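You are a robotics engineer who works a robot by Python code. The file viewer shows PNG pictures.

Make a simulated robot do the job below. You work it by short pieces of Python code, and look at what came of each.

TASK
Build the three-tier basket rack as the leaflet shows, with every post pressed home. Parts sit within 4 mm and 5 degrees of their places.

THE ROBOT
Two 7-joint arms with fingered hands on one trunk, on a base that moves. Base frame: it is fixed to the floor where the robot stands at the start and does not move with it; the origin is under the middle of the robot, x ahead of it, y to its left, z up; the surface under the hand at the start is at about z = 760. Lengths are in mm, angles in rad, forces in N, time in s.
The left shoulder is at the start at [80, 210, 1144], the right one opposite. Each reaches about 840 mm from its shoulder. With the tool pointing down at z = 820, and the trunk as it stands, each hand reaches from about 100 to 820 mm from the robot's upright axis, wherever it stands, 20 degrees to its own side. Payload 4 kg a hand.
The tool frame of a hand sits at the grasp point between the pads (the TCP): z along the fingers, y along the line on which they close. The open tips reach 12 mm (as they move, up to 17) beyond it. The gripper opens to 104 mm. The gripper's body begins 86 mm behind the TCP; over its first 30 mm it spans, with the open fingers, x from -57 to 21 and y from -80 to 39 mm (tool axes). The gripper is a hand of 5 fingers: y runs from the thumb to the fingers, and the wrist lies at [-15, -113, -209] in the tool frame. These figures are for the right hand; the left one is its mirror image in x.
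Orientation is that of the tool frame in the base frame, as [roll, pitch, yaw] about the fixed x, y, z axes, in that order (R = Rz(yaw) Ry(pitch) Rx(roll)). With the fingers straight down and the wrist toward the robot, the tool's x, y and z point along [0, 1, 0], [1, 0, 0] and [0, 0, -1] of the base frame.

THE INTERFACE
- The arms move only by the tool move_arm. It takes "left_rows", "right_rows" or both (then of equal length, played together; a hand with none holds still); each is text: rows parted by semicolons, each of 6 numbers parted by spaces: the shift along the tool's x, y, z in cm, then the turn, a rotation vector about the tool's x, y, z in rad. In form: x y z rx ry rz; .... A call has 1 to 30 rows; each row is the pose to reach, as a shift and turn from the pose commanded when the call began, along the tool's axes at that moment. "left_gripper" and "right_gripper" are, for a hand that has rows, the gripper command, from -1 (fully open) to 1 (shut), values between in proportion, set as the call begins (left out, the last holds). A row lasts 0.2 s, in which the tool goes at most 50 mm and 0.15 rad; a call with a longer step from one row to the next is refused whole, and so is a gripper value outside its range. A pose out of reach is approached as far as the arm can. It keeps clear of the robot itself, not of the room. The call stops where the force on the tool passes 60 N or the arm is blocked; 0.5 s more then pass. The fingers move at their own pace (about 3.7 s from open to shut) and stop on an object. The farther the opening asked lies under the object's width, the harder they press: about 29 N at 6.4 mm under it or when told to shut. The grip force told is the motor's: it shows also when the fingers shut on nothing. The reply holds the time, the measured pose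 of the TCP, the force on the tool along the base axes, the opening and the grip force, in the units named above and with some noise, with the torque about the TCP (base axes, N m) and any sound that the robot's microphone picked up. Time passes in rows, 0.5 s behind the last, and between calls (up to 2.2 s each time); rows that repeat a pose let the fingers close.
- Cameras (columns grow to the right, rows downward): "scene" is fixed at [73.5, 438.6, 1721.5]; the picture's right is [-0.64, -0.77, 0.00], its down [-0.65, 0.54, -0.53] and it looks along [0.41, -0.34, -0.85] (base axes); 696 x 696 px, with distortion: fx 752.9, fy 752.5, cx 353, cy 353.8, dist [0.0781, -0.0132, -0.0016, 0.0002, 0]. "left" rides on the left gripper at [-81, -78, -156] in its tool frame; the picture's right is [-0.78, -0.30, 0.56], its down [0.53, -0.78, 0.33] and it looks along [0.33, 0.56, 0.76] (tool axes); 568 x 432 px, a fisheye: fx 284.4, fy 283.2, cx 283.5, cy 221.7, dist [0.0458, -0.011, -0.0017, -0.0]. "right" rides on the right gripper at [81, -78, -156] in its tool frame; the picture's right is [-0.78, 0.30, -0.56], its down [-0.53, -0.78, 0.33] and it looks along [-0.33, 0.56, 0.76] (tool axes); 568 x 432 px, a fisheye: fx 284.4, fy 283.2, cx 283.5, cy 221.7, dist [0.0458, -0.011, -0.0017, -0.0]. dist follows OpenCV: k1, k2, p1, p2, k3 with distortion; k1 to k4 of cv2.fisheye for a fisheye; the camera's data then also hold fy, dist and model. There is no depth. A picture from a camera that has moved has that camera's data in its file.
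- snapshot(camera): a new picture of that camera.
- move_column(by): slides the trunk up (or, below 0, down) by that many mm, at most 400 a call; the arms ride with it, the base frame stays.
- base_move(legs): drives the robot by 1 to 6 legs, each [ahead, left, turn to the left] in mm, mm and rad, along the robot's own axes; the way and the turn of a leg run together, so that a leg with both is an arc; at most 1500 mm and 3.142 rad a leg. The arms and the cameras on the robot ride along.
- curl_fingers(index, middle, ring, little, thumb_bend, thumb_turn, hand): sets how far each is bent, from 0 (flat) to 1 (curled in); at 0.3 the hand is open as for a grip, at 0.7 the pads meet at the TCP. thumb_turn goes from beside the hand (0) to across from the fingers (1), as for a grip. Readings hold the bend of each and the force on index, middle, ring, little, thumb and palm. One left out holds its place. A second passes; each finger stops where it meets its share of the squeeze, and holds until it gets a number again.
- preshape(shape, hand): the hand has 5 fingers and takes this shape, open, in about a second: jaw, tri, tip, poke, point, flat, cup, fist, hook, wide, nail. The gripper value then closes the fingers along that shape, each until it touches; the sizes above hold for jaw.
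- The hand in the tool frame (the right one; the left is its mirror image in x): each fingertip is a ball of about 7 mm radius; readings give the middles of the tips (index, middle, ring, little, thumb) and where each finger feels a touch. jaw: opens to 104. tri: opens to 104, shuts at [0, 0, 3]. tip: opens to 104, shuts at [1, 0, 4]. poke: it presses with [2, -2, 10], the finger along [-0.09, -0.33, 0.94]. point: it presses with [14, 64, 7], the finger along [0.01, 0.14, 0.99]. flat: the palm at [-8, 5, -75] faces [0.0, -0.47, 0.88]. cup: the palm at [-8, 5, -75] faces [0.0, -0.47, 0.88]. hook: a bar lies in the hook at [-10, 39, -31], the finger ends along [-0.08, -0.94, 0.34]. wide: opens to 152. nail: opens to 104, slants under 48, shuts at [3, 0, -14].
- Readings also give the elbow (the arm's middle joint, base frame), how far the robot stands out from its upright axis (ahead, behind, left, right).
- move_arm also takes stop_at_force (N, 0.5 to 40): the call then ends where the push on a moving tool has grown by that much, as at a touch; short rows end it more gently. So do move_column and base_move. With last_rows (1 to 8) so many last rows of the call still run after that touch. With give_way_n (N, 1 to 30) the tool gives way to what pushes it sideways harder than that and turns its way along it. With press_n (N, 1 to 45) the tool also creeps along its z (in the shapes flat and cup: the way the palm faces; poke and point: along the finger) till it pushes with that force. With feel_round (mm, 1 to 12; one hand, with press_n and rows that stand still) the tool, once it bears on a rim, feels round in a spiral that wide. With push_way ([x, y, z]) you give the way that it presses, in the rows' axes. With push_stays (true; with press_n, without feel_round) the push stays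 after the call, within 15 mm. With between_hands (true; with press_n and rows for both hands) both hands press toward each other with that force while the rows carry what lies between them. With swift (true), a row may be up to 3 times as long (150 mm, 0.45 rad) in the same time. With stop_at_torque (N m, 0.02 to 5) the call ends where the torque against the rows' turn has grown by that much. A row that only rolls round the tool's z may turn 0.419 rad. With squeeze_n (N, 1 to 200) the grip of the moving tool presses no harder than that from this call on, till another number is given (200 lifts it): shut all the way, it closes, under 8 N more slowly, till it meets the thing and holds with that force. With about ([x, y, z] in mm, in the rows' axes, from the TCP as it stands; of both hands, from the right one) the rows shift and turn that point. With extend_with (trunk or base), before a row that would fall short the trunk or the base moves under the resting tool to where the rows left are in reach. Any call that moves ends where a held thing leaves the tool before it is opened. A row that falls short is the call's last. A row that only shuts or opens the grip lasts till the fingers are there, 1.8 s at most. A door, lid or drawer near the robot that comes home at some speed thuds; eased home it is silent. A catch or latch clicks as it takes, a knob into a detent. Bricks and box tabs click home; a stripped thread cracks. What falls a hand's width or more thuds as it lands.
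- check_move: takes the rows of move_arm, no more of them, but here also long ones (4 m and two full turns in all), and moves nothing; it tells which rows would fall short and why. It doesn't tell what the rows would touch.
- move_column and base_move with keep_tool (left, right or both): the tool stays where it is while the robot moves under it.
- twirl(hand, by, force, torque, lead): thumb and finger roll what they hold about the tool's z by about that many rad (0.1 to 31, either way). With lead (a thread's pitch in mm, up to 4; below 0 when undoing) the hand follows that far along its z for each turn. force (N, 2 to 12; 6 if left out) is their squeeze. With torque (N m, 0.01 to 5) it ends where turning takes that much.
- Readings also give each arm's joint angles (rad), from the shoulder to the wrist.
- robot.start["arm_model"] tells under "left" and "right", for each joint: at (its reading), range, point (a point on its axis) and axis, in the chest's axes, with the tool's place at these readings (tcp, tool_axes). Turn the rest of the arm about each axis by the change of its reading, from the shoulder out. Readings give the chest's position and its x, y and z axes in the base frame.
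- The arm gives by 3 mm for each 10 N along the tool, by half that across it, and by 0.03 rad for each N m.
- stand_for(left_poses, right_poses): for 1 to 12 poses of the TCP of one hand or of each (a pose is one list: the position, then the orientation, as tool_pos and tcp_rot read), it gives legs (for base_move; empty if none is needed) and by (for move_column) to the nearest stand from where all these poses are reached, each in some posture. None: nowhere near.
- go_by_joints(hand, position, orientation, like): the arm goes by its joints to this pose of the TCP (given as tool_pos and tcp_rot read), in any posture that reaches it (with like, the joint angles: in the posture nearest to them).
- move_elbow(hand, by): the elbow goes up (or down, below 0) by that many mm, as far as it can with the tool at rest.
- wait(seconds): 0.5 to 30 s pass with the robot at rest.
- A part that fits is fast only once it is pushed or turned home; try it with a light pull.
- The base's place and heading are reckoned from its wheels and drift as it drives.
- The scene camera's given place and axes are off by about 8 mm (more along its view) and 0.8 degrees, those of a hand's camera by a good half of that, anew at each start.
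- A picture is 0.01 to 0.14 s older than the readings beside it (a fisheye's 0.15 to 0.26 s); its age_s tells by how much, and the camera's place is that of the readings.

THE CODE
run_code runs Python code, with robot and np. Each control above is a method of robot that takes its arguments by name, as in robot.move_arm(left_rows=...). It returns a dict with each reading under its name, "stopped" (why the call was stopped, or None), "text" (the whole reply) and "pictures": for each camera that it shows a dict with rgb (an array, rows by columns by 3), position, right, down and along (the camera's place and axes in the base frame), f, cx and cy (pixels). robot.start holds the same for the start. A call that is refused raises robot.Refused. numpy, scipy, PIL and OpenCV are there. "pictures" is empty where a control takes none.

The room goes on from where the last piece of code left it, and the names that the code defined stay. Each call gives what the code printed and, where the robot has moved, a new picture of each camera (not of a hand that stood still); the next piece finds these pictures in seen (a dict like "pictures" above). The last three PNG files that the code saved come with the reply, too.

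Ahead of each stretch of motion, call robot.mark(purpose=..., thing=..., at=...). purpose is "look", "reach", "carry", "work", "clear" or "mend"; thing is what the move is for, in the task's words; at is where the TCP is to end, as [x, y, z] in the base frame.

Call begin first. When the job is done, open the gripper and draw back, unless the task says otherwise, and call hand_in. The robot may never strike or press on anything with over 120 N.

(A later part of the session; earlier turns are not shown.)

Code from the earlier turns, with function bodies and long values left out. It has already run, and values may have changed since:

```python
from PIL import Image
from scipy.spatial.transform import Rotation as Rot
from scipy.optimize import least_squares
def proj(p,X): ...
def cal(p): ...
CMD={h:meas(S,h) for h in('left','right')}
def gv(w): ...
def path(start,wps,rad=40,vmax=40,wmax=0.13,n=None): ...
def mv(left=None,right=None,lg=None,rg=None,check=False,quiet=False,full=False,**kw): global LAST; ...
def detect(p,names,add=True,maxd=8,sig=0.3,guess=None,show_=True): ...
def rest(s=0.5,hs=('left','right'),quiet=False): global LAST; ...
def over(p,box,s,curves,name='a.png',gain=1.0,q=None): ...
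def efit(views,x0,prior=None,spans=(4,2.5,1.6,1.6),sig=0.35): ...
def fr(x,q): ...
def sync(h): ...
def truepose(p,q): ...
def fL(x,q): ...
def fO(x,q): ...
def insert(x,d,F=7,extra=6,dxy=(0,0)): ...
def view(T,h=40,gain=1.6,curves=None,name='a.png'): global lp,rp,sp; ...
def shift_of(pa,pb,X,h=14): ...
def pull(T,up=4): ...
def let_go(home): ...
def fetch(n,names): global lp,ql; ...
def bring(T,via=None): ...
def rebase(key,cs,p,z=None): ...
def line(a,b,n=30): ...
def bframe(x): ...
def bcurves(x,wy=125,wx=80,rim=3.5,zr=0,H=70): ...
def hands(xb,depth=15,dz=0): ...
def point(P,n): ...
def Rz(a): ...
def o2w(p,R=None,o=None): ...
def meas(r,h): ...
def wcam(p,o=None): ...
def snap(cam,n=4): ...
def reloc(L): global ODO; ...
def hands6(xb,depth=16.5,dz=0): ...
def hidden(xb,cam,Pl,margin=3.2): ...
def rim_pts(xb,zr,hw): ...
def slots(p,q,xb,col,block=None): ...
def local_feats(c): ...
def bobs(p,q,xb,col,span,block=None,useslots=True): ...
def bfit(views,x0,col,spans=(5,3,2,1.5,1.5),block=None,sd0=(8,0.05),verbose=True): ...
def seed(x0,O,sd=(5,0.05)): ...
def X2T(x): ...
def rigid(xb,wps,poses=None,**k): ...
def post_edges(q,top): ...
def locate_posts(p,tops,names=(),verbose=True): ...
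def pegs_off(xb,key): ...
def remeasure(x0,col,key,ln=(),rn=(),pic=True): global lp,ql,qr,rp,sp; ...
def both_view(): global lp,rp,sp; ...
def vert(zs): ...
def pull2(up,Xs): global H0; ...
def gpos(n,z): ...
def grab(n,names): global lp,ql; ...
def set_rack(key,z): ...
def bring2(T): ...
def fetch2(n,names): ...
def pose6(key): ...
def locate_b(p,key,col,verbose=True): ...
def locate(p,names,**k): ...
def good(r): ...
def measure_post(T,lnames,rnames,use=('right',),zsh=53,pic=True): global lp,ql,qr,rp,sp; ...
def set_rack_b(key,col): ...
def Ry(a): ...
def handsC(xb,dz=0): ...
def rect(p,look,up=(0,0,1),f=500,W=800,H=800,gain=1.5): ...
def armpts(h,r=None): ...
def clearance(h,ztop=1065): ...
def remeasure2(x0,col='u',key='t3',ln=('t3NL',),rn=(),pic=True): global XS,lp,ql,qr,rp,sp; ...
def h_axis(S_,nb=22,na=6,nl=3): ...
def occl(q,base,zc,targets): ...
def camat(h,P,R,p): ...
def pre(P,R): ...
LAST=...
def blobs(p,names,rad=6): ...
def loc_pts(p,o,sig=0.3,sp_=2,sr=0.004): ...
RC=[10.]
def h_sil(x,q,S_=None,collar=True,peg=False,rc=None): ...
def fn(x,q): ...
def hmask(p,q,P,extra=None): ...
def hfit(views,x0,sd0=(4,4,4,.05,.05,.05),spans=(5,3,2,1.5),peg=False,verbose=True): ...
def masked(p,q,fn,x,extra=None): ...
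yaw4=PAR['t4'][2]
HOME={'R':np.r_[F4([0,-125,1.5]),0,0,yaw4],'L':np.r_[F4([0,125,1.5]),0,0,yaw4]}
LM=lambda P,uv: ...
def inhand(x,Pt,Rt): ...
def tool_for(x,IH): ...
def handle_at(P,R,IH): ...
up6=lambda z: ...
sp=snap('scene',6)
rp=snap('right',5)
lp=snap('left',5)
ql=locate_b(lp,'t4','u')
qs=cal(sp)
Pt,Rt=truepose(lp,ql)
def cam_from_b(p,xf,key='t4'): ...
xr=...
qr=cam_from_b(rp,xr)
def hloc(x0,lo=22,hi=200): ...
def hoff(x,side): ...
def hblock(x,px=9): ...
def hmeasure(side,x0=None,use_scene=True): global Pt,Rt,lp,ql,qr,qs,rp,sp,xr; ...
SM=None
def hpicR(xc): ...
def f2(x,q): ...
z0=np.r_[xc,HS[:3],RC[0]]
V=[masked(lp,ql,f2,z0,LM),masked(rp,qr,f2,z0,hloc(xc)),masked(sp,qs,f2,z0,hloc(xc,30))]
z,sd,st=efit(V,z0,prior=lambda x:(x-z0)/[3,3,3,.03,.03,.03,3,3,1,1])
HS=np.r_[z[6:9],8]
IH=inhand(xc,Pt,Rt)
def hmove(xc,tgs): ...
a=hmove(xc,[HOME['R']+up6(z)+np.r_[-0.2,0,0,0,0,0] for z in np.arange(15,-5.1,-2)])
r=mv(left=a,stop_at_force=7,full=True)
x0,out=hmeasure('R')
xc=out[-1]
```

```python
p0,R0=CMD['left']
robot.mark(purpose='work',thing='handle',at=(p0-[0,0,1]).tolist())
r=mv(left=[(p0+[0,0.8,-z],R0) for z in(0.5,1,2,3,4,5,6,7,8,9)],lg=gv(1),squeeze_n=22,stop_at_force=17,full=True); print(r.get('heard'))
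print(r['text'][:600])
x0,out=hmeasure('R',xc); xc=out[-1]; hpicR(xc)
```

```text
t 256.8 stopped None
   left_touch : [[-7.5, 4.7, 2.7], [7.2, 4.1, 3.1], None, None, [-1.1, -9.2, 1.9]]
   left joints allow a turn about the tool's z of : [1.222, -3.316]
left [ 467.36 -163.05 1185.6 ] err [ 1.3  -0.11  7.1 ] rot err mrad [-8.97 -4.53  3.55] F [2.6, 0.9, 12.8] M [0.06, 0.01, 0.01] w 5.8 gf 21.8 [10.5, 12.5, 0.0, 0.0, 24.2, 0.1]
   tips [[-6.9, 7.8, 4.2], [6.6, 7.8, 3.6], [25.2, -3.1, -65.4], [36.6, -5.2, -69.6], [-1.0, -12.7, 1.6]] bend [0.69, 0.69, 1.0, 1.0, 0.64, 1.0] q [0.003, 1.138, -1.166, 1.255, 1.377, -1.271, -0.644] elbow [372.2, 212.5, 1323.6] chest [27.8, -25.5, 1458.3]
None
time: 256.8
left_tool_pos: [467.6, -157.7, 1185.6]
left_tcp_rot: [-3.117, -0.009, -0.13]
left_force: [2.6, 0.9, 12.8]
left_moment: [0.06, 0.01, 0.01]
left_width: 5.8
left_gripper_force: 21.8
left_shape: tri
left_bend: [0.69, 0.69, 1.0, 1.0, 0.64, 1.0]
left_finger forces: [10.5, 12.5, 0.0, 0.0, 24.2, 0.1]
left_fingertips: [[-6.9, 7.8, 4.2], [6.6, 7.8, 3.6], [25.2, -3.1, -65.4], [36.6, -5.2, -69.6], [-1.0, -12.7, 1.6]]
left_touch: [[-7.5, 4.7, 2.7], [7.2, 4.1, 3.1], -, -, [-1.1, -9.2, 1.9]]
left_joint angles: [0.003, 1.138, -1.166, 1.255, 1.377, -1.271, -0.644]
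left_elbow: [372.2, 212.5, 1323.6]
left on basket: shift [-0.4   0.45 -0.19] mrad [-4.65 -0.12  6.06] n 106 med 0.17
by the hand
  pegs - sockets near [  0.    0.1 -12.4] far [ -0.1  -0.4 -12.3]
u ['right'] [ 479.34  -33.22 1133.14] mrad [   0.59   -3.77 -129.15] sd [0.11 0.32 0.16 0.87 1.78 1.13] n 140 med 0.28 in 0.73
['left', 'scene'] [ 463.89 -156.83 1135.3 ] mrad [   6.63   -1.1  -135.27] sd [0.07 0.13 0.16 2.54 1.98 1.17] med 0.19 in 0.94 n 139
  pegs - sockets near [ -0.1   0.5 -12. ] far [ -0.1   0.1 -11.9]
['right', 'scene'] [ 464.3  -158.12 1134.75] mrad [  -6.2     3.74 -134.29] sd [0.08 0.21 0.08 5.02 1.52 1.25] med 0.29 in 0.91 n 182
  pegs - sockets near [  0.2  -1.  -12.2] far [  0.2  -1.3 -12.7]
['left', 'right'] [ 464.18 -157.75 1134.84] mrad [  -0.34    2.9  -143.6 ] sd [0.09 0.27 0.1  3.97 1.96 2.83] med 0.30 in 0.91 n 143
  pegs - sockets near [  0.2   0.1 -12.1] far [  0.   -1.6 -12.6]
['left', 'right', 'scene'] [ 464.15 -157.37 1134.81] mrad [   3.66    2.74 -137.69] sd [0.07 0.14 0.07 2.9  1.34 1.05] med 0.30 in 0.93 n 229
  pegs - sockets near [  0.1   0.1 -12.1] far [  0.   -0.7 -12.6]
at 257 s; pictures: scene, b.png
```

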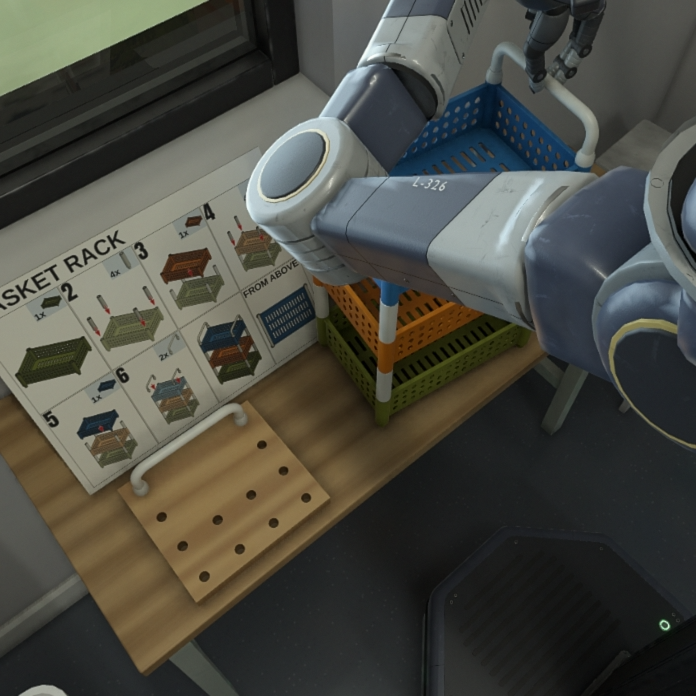

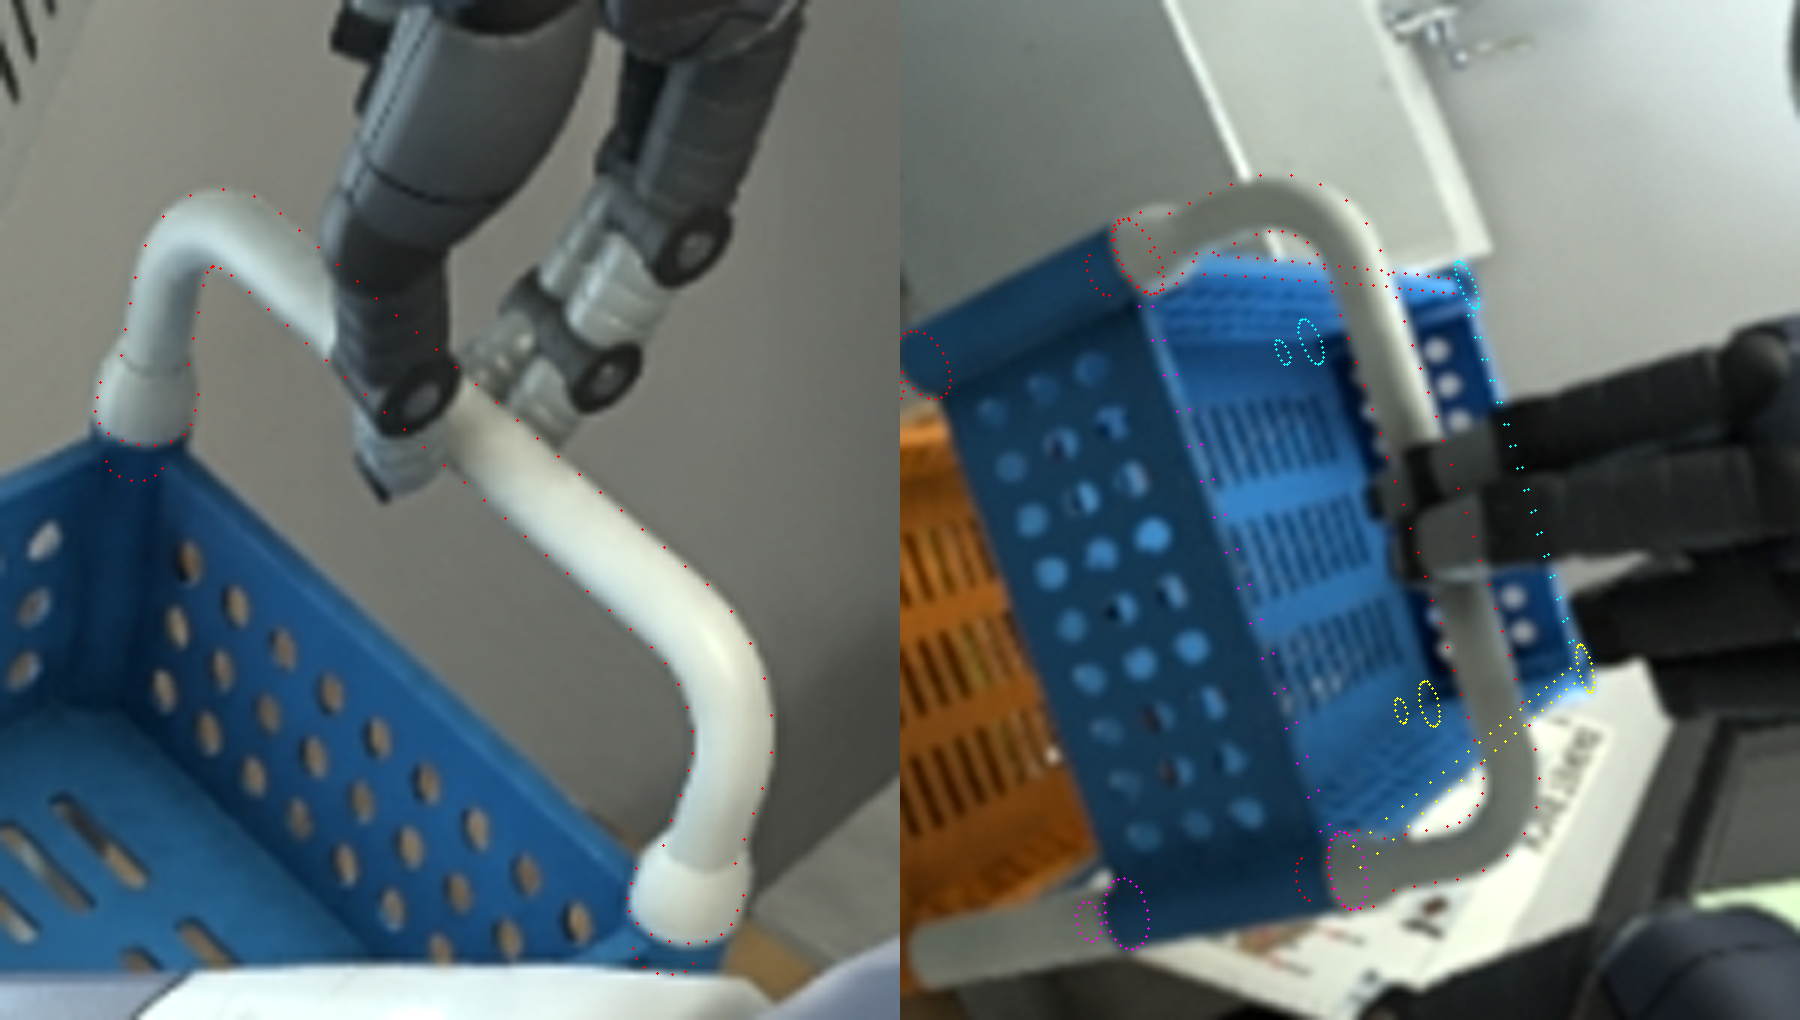

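```python
p1,R1_=CMD['left']
r=mv(left=[(p1+[-0.5,0,-z],R1_) for z in(1.5,3,4.5)],full=True); print(r.get('heard'))
x0,out=hmeasure('R',xc); xc=out[-1]
```

```text
t 257.9 stopped None
   left_touch : [[-9.7, 7.0, -14.7], None, None, None, None]
   left joints allow a turn about the tool's z of : [1.222, -3.316]
left [ 466.66 -162.04 1173.4 ] err [ 1.11  0.9  -0.6 ] rot err mrad [-0.22  0.31  2.6 ] F [0.5, -0.6, -0.4] M [0.0, 0.03, 0.01] w 0.0 gf 16.6 [0.4, 0.0, 0.0, 0.0, 0.2, 0.0]
   tips [[-7.6, 4.6, 4.2], [7.5, 2.8, 3.0], [24.7, -6.9, -58.4], [36.7, -7.7, -65.7], [-0.9, -5.0, 1.8]] bend [0.7, 0.71, 0.98, 0.99, 0.7, 1.0] q [0.003, 1.119, -1.176, 1.253, 1.365, -1.26, -0.649] elbow [363.4, 212.6, 1318.4] chest [29.0, -24.5, 1459.0]
None
left on basket: shift [-1.93  0.84 -0.55] mrad [-4.23  0.6   6.53] n 127 med 0.20
by the hand
  pegs - sockets near [  0.1   0.1 -12.1] far [  0.   -0.7 -12.6]
u ['right'] [ 479.27  -33.19 1133.06] mrad [   0.15    2.43 -127.83] sd [0.15 0.4  0.21 1.23 2.62 1.58] n 96 med 0.29 in 0.77
['left', 'scene'] [ 463.36 -156.7  1137.87] mrad [  18.56  -14.58 -105.26] sd [0.12 0.27 0.25 4.46 3.24 2.73] med 0.44 in 0.73 n 106
  pegs - sockets near [ -0.7  -1.6 -10.4] far [-0.2  2.8 -8.2]
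['right', 'scene'] [ 463.62 -156.65 1136.23] mrad [ 119.21   -1.47 -140.82] sd [0.11 0.23 0.1  6.44 1.87 1.84] med 0.56 in 0.66 n 151
  pegs - sockets near [ -0.2   2.5 -10.3] far [ -0.4   1.3 -11.4]
['left', 'right'] [ 464.75 -156.01 1134.12] mrad [-10.05  37.5  -95.52] sd [0.13 0.39 0.16 4.86 2.82 4.42] med 0.50 in 0.65 n 112
  pegs - sockets near [ -0.   -2.  -10.1] far [  0.5   3.9 -16. ]
['left', 'right', 'scene'] [ 463.98 -158.19 1136.55] mrad [  35.13    5.42 -125.15] sd [0.1  0.16 0.14 3.58 2.09 1.65] med 0.63 in 0.58 n 182
  pegs - sockets near [ -0.2  -1.3 -10. ] far [ -0.   -0.1 -11.2]
at 258 s; pictures: scene, left
```

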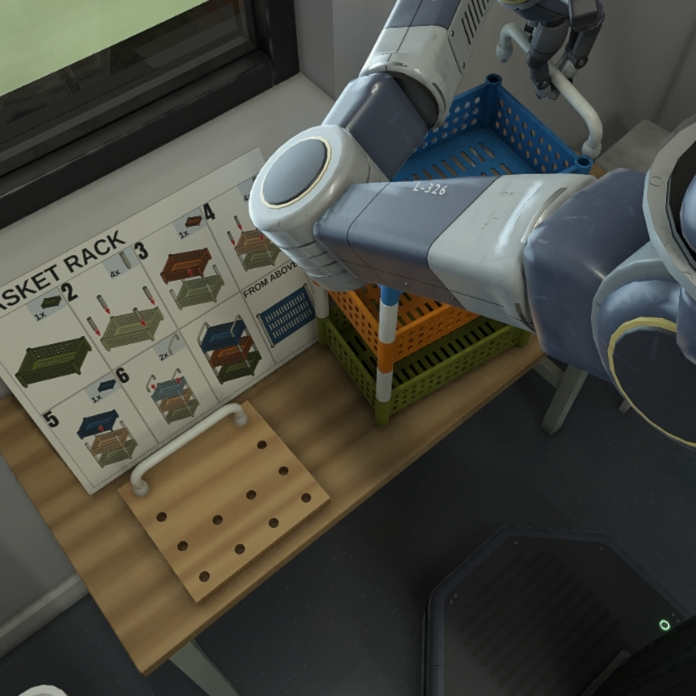

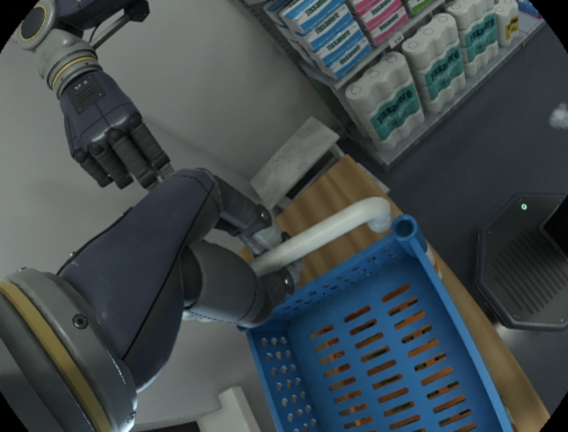

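```python
sp=snap('scene',6); rp=snap('right',6); lp=snap('left',6)
Image.fromarray(np.hstack([over(sp,(470,0,620,180),6,[],None,1.5),over(rp,(220,0,420,216),5,[],None,1.9)])).save('b.png')
Image.fromarray(over(lp,(150,150,450,380),5,[],None,1.4)).save('c.png')
print(LAST['text'])
```

```text
time: 257.9
left_tool_pos: [466.9, -156.7, 1173.4]
left_tcp_rot: [-3.109, -0.003, -0.131]
left_force: [0.5, -0.6, -0.4]
left_moment: [0.0, 0.03, 0.01]
left_width: 0.0
left_gripper_force: 16.6
left_shape: tri
left_bend: [0.7, 0.71, 0.98, 0.99, 0.7, 1.0]
left_finger forces: [0.4, 0.0, 0.0, 0.0, 0.2, 0.0]
left_fingertips: [[-7.6, 4.6, 4.2], [7.5, 2.8, 3.0], [24.7, -6.9, -58.4], [36.7, -7.7, -65.7], [-0.9, -5.0, 1.8]]
left_touch: [[-9.7, 7.0, -14.7], -, -, -, -]
left_joint angles: [0.003, 1.119, -1.176, 1.253, 1.365, -1.26, -0.649]
left_elbow: [363.4, 212.6, 1318.4]
right_tool_pos: [545.2, -343.9, 1190.7]
right_tcp_rot: [3.14, 0.436, -2.867]
right_force: [0.4, -0.4, 0.7]
right_moment: [-0.01, 0.02, 0.04]
right_width: 32.4
right_gripper_force: 0.1
right_shape: tri
right_bend: [0.59, 0.58, 0.95, 0.96, 0.57, 1.0]
right_finger forces: [0.1, 0.0, 0.0, 0.1, 0.1, 0.0]
right_fingertips: [[8.7, 22.0, 4.4], [-9.1, 22.4, 3.5], [-25.7, -6.6, -56.0], [-36.8, -8.2, -62.0], [-1.2, -23.4, 2.6]]
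right_joint angles: [1.026, 0.951, -0.834, 1.244, 1.471, -1.765, -1.941]
right_elbow: [225.9, -438.5, 1273.7]
left joints allow a turn about the tool's z of: [1.222, -3.316]
trunk travel left (down, up): [-834.0, 6.0]
robot x, y, heading: [29.7, -27.6, 0.023]
stands out: [541.0, 270.0, 297.0, 512.0]
chest position: [29.0, -24.5, 1459.0]
chest axes: [[0.9997, 0.0237, -0.0026], [-0.0237, 0.9997, 0.0012], [0.0026, -0.0012, 1.0]]
at 258 s; pictures: b.png, c.png
```

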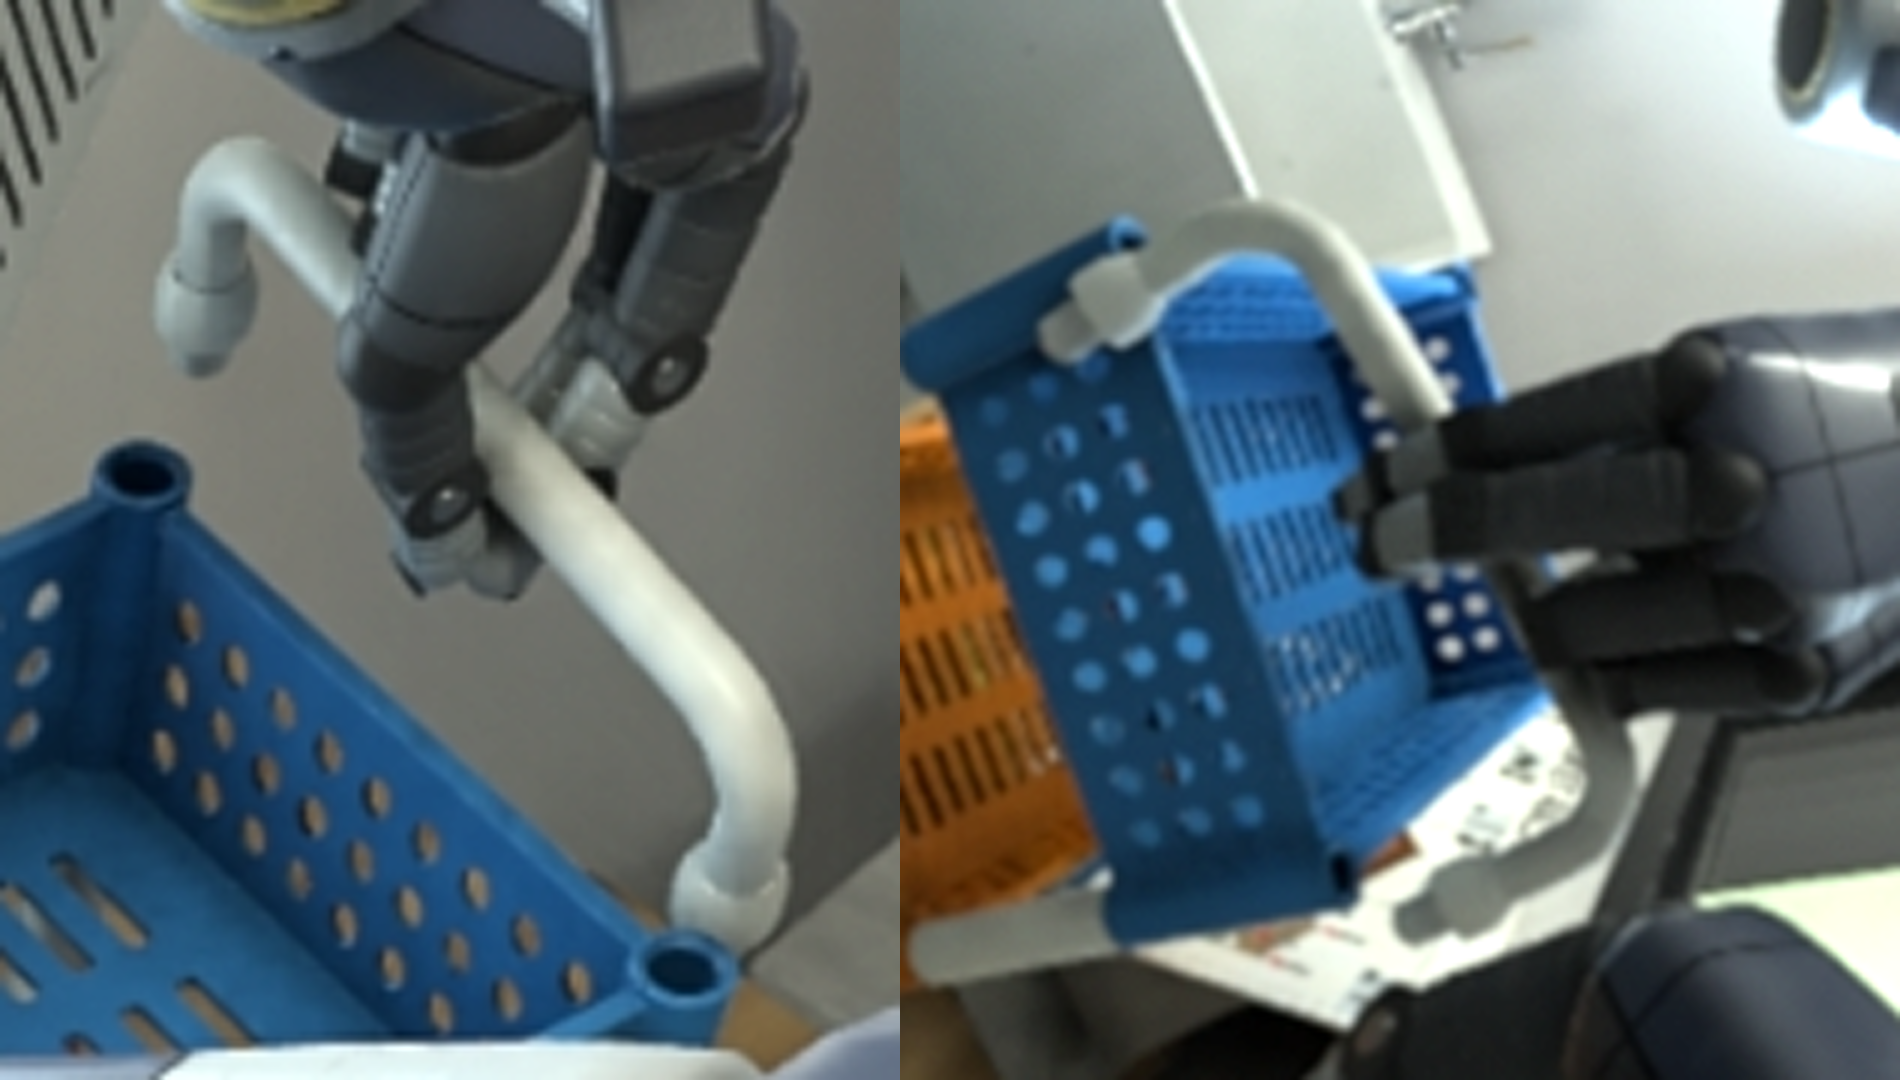

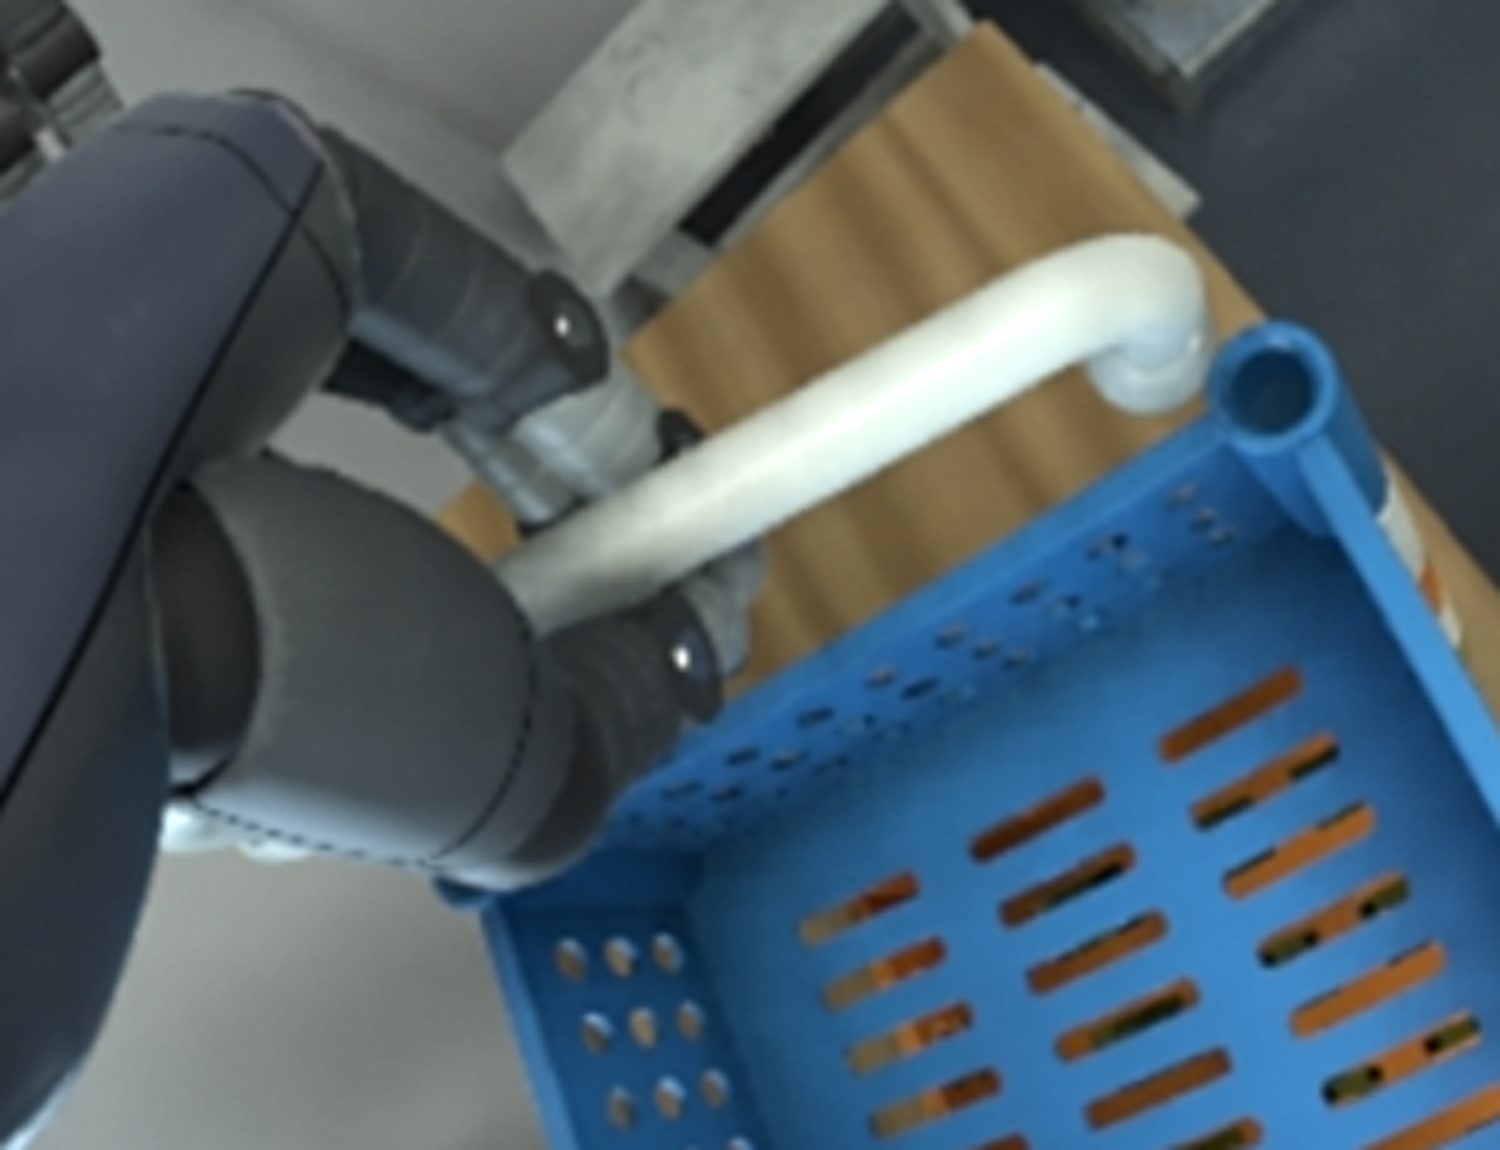

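```python
qs=cal(sp); ql=locate_b(lp,'t4','u'); Pt,Rt=truepose(lp,ql)
detect(sp,['t4NR','t4FR'],add=False)
xr=bfit([(rp,cal(rp))],xr,'u',sd0=(1,0.002)); qr=cam_from_b(rp,xr)
O=[(qs,[80,0,-12],(503,60.5)),(qs,[80,0,0],(503.7,53)),(qs,[-80,0,0],(590.4,153)),(qr,[-80,0,-12],(251.6,67.6)),(qr,[-80,0,0],(259.2,62.6)),(qr,[80,0,-12],(320.6,184)),(qr,[80,0,0],(328.6,180.2)),(ql,[-80,0,0],(379.2,221.2))]
s=least_squares(lambda x:np.concatenate([proj(q,bframe(x)(P))[0]-uv for q,P,uv in O]),HOME['R'],x_scale='jac'); print(s.x,s.fun)
xm=s.x
for i in range(2): xm=hfit([(lp,ql,lambda P,uv:uv[:,0]>305),(rp,qr,hloc(xm,45)),(sp,qs,hloc(xm,35))],xm,spans=(4,2.5,1.5,1.5))
hoff(xm,'R'); IHm=inhand(xm,Pt,Rt); print('bar in tool',IHm[0]+IHm[1]@[0,0,HS[0]],'axis',IHm[1][:,0],'up',IHm[1][:,2])
print('euler deg (roll about bar, pitch, yaw)',Rot.from_rotvec(xm[3:]).as_euler('xyz',degrees=True),np.degrees(yaw4))
Image.fromarray(np.hstack([over(sp,(470,0,620,180),6,[h_sil(xm,qs,peg=True)[0]],None,1.5),over(rp,(220,0,420,216),5,[h_sil(xm,qr,peg=True)[0]],None,1.9,q=qr)])).save('b.png')
```

```text
left on basket: shift [-1.95  0.91 -0.52] mrad [-4.03  0.44  6.6 ] n 127 med 0.20
t4NR scene [583.24 161.52] d [ 0.33 -0.15] r 6.07 rms 0.18 in 1.00 xy [ 384.62 -147.  ] OK
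t4FR scene [493.21  77.67] d [ 0.08 -1.83] r 8.22 rms 0.62 in 1.00 xy [ 545.53 -170.13] rej
u ['right'] [ 479.37  -34.2  1133.56] mrad [  -0.61    1.39 -127.39] sd [0.11 0.33 0.16 0.99 1.47 1.03] n 139 med 0.27 in 0.80
[ 471.32 -173.64 1145.32   -0.12   -0.2    -0.12] [-2.82 -2.94 -1.34 -2.68 -3.11 -0.58 -0.98 -0.53 -0.75 -1.3  -2.31 -0.27 -1.74 -0.21  1.9  -2.41]
['left', 'right', 'scene'] [ 472.35 -174.44 1147.72] mrad [-231.02 -217.21 -137.5 ] sd [0.08 0.14 0.1  2.89 1.51 1.29] med 0.34 in 0.79 n 185
['left', 'right', 'scene'] [ 472.32 -174.39 1147.74] mrad [-232.11 -216.36 -137.45] sd [0.08 0.13 0.1  2.81 1.54 1.27] med 0.32 in 0.81 n 185
  pegs - sockets near [ 12.6 -22.2 -17.1] far [  8.9 -18.6  19.4]
bar in tool [ -2.29   1.27 -22.33] axis [ 0.97 -0.03 -0.22] up [-0.22 -0.25 -0.94]
euler deg (roll about bar, pitch, yaw) [-12.62 -13.17  -6.48] -7.618812431094462
at 258 s; pictures: b.png
```

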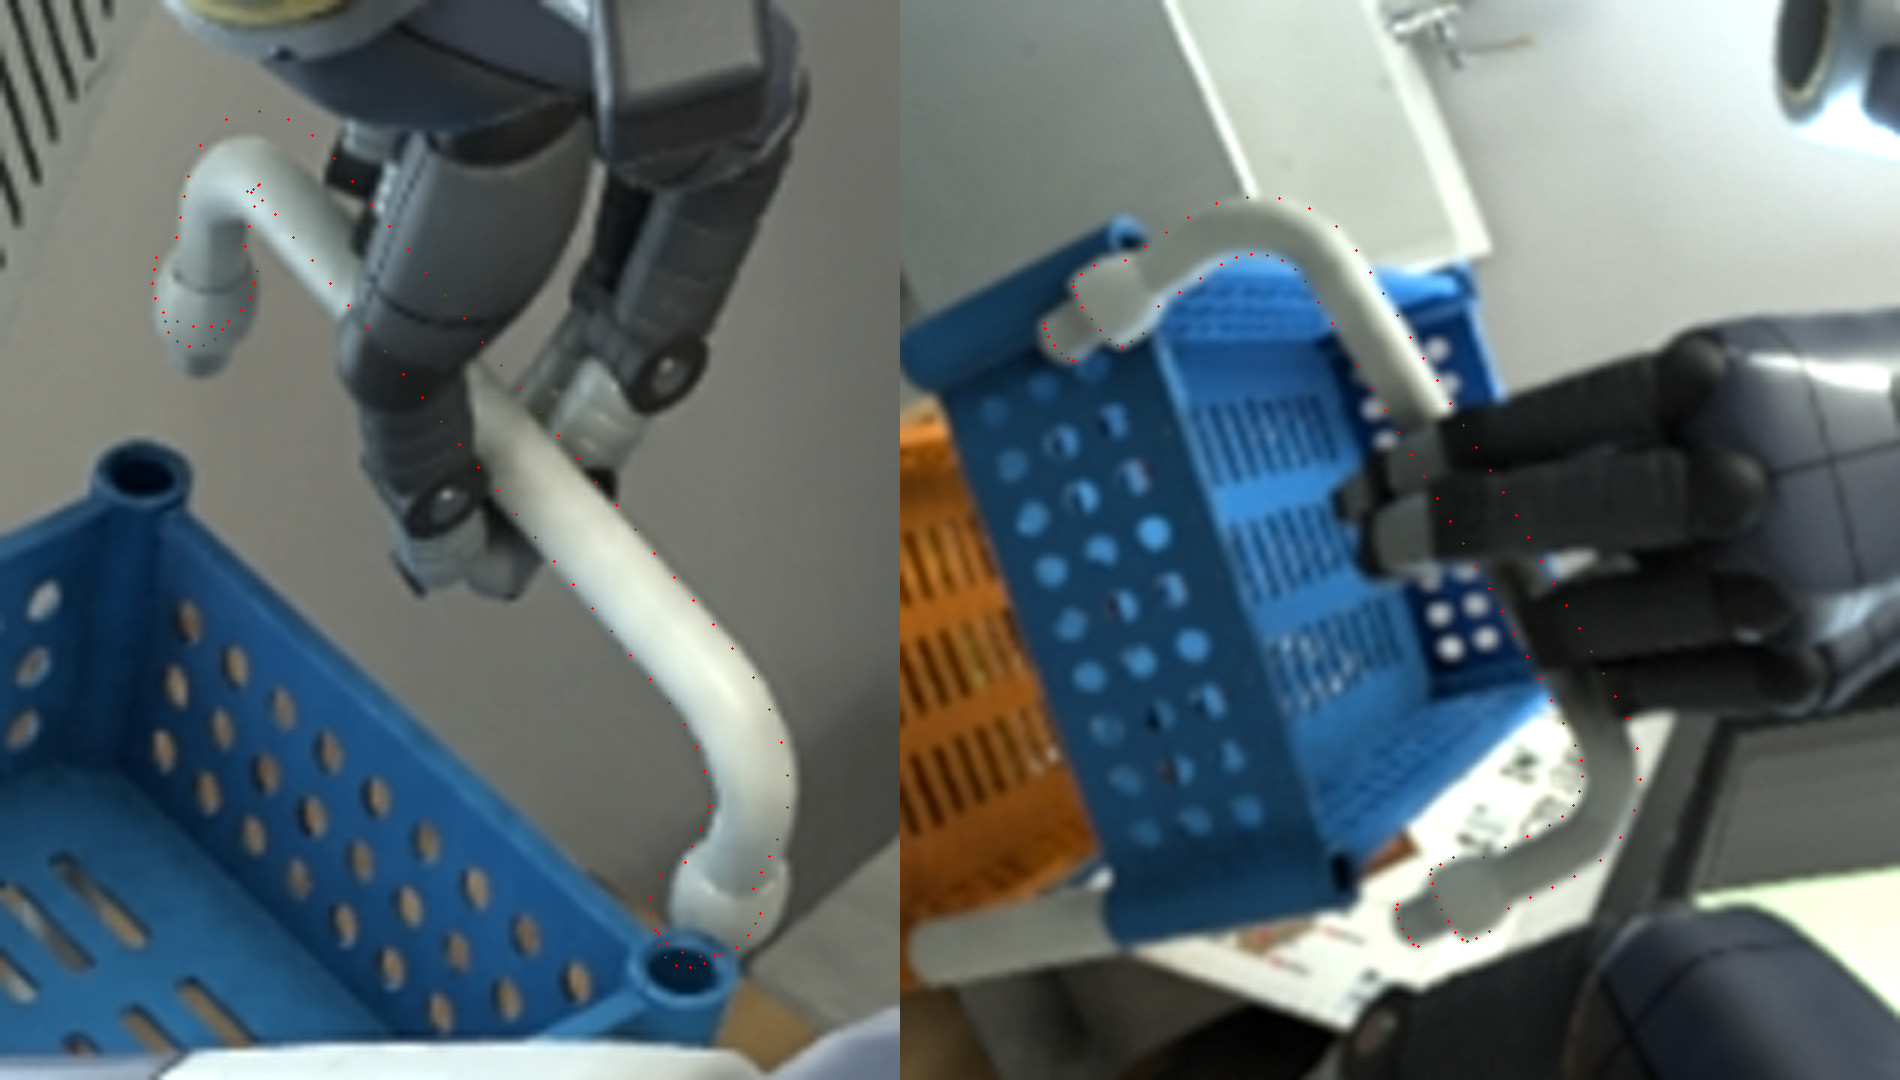

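```python
robot.mark(purpose='mend',thing='handle',at=meas(LAST,'left')[0].tolist())
r=rest(1.0,('left',))
sp=snap('scene',6); rp=snap('right',6); lp=snap('left',6)
Image.fromarray(np.hstack([over(sp,(470,0,620,180),6,[h_sil(xm,qs,peg=True)[0]],None,1.5),over(rp,(220,0,420,216),5,[h_sil(xm,qr,peg=True)[0]],None,1.9,q=qr)])).save('b.png')
Image.fromarray(over(lp,(150,150,450,380),5,[h_sil(xm,ql,peg=True)[0]],None,1.4,q=ql)).save('c.png')
```

```text
t 258.9 stopped None
   left_mean force : [0.0, 0.12, -0.38]
   left_touch : [[-9.7, 9.6, -20.6], [8.0, 11.3, -17.1], None, None, [-2.0, -1.7, -19.6]]
   right_mean force : [-0.16, -0.03, -0.15]
left [ 467.16 -162.25 1173.6 ] err [ 1.61  0.69 -0.4 ] rot err mrad [-1.35 -0.54  2.59] F [-0.4, -0.7, -0.2] M [0.02, 0.04, 0.02] w 0.0 gf 22.2 [0.6, 0.5, 0.0, 0.0, 1.2, 0.1]
at 259 s; pictures: scene, b.png, c.png
```

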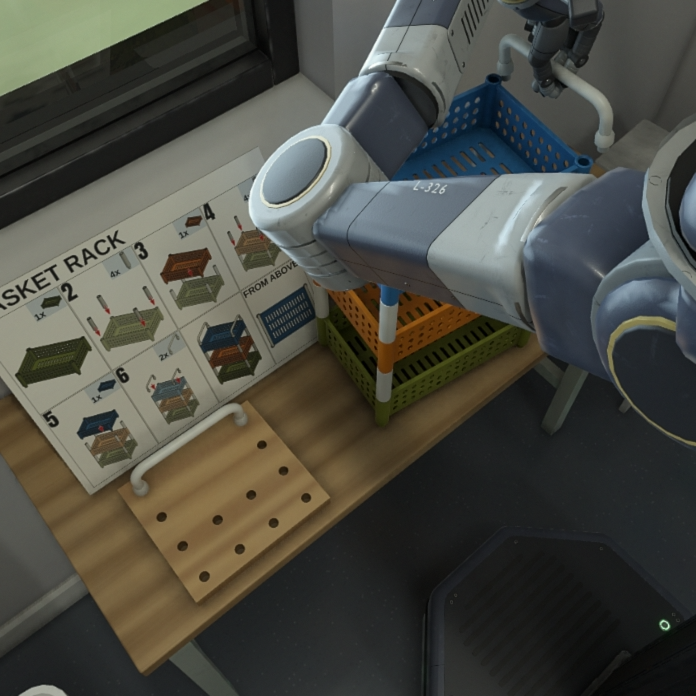

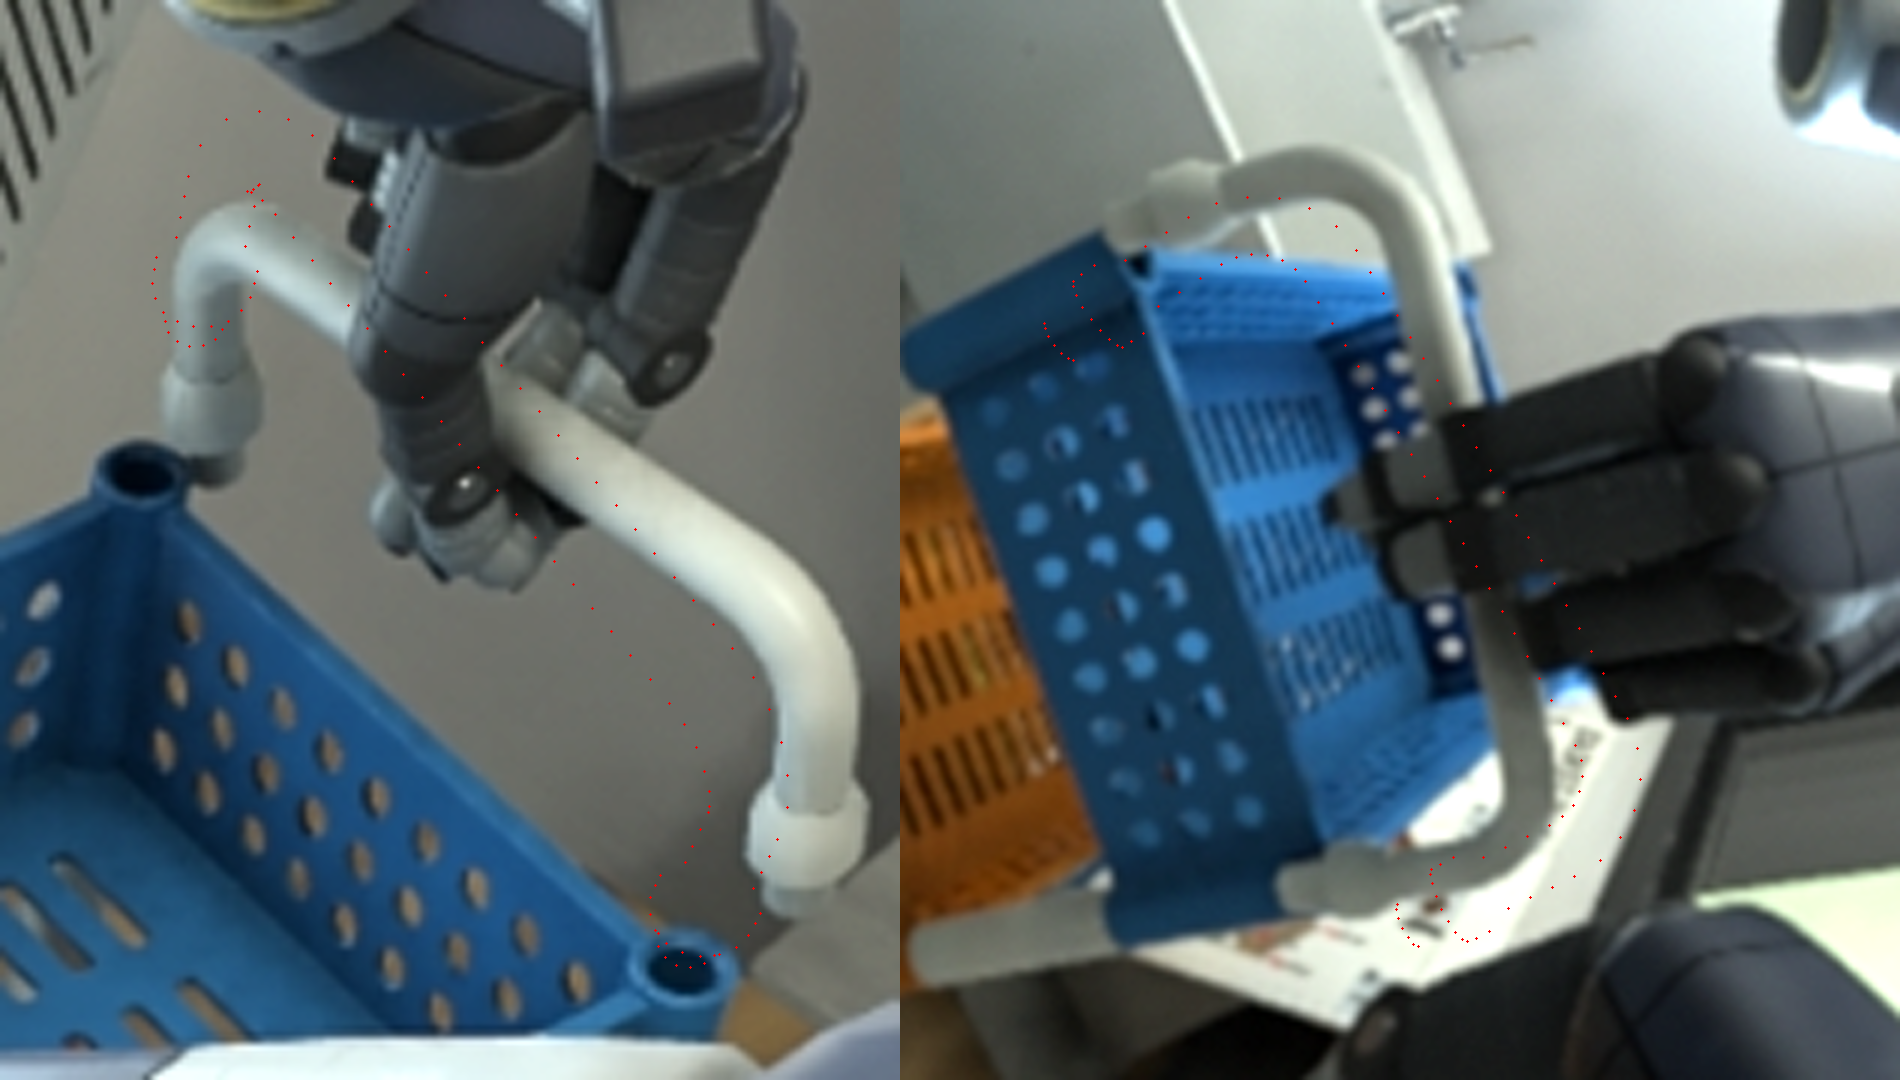

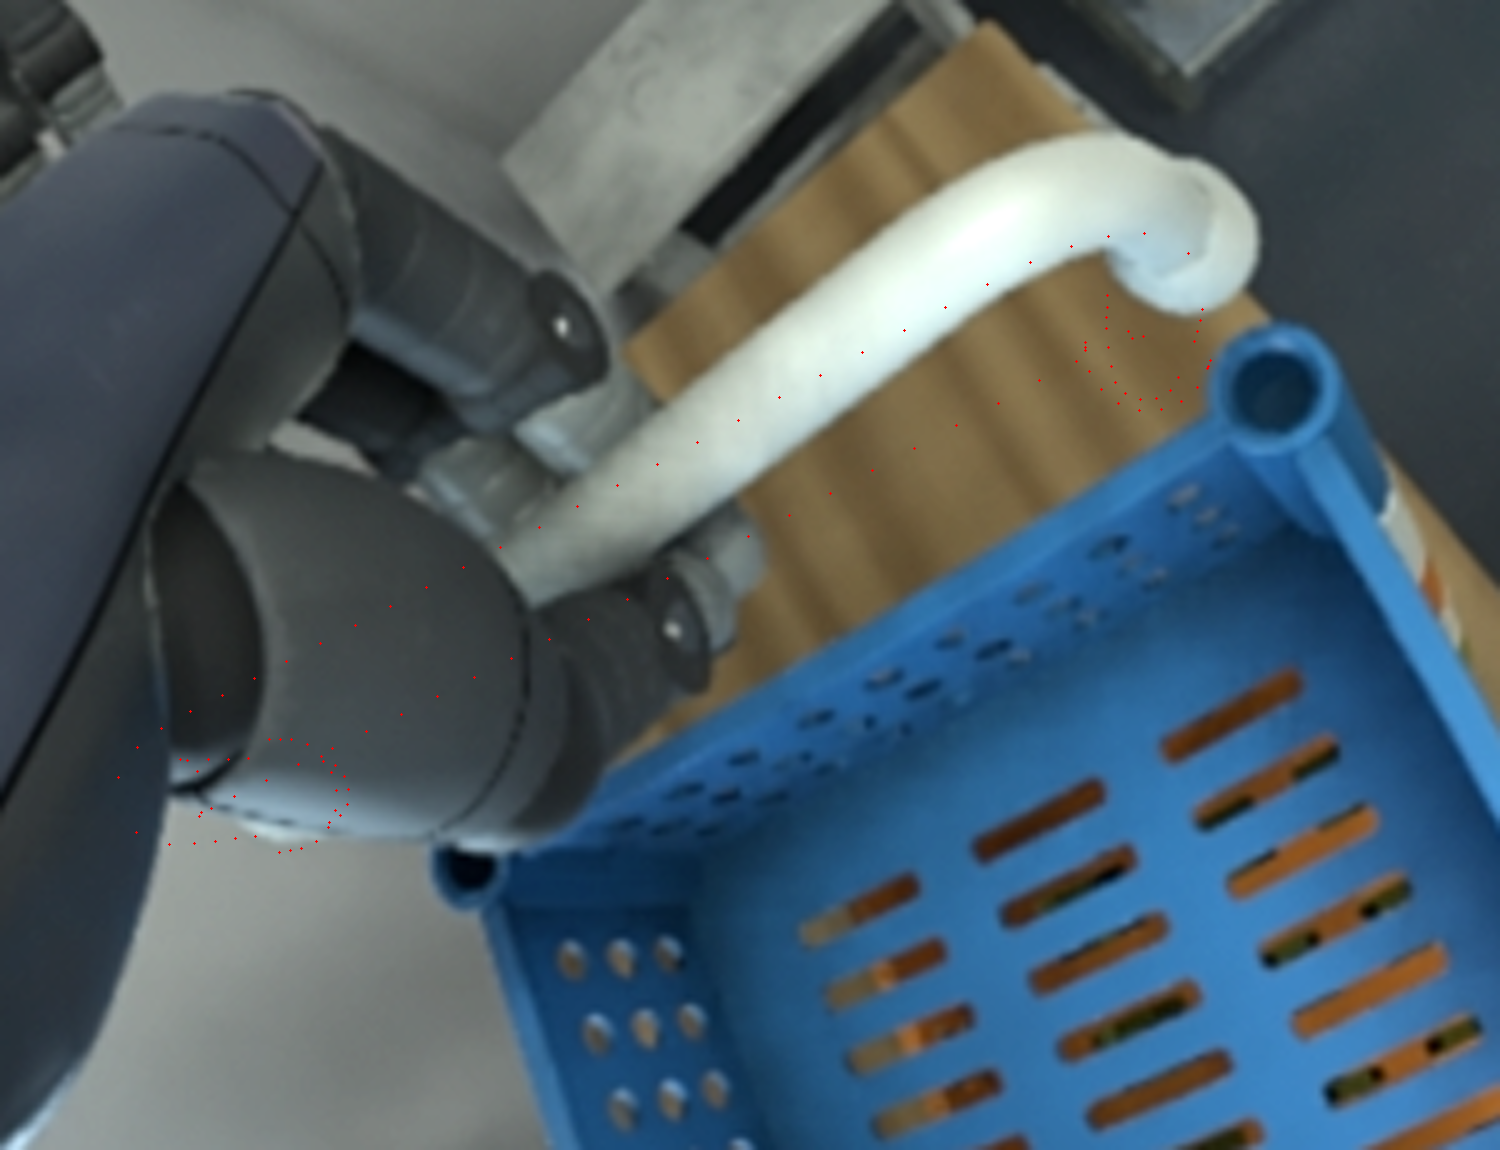

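```python
ql=locate_b(lp,'t4','u'); Pt,Rt=truepose(lp,ql)
O=[(qs,[80,0,-12],(505.4,77.6)),(qs,[80,0,0],(504.9,70.4)),(qs,[-80,0,0],(602.9,142.1)),(qs,[-80,0,-12],(602.1,148.7)),(qr,[-80,0,-12],(263.2,45.2)),(qr,[-80,0,0],(271.6,41.6)),(qr,[80,0,-12],(297.2,177)),(qr,[80,0,0],(305.2,175.6)),(ql,[-80,0,0],(389.6,198.6))]
s=least_squares(lambda x:np.concatenate([proj(q,bframe(x)(P))[0]-uv for q,P,uv in O]),HOME['R'],x_scale='jac'); print(s.x,s.fun)
xm=s.x
for i in range(2): xm=hfit([(lp,ql,LM),(rp,qr,hloc(xm,45)),(sp,qs,hloc(xm,35))],xm,spans=(4,2.5,1.5,1.5))
hoff(xm,'R'); IHm=inhand(xm,Pt,Rt); print('bar in tool',IHm[0]+IHm[1]@[0,0,HS[0]],'axis',IHm[1][:,0],'up',IHm[1][:,2])
print('euler deg (roll about bar, pitch, yaw)',Rot.from_rotvec(xm[3:]).as_euler('xyz',degrees=True),np.degrees(yaw4))
Image.fromarray(np.hstack([over(sp,(470,0,620,180),6,[h_sil(xm,qs,peg=True)[0]],None,1.5),over(rp,(220,0,420,216),5,[h_sil(xm,qr,peg=True)[0]],None,1.9,q=qr)])).save('b.png')
print(LAST['left_fingertips'],LAST['left_bend'])
detect(sp,['t4NR','t4FR'],add=False)
```

```text
left on basket: shift [-2.27  1.74  0.05] mrad [-2.58 -0.37  4.67] n 126 med 0.20
[ 459.46 -172.61 1146.57   -0.33    0.11   -0.1 ] [ 1.62  1.31  0.67  1.13 -1.27  0.22 -0.08  0.79 -0.82  0.05  1.17  0.6   0.33  0.14  1.98 -0.34 -1.22 -0.58]
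['left', 'right', 'scene'] [ 459.56 -174.12 1146.87] mrad [-308.22  104.37 -113.71] sd [0.08 0.14 0.12 4.69 1.78 1.42] med 0.47 in 0.71 n 159
['left', 'right', 'scene'] [ 459.64 -174.25 1147.13] mrad [-265.37  105.16 -106.78] sd [0.08 0.2  0.11 4.89 1.58 1.36] med 0.37 in 0.75 n 173
  pegs - sockets near [ -5.7 -21.5   7.6] far [ -6.  -19.3  -6.7]
bar in tool [  0.49   0.53 -21.27] axis [ 1.   -0.02  0.1 ] up [ 0.09 -0.3  -0.95]
euler deg (roll about bar, pitch, yaw) [-15.54   5.13  -6.86] -7.618812431094462
[[-8.1, 6.5, 3.8], [8.3, -3.7, 1.8], [24.9, -5.5, -63.8], [37.4, -6.1, -69.1], [-2.4, 1.2, 0.4]] [0.7, 0.73, 1.0, 1.0, 0.74, 1.0]
t4NR scene [583.21 161.51] d [ 0.29 -0.16] r 6.03 rms 0.13 in 1.00 xy [ 384.66 -146.98] OK
t4FR scene [492.93  77.61] d [-0.2  -1.89] r 8.09 rms 0.70 in 1.00 xy [ 545.82 -169.95] rej
at 259 s; pictures: b.png
```

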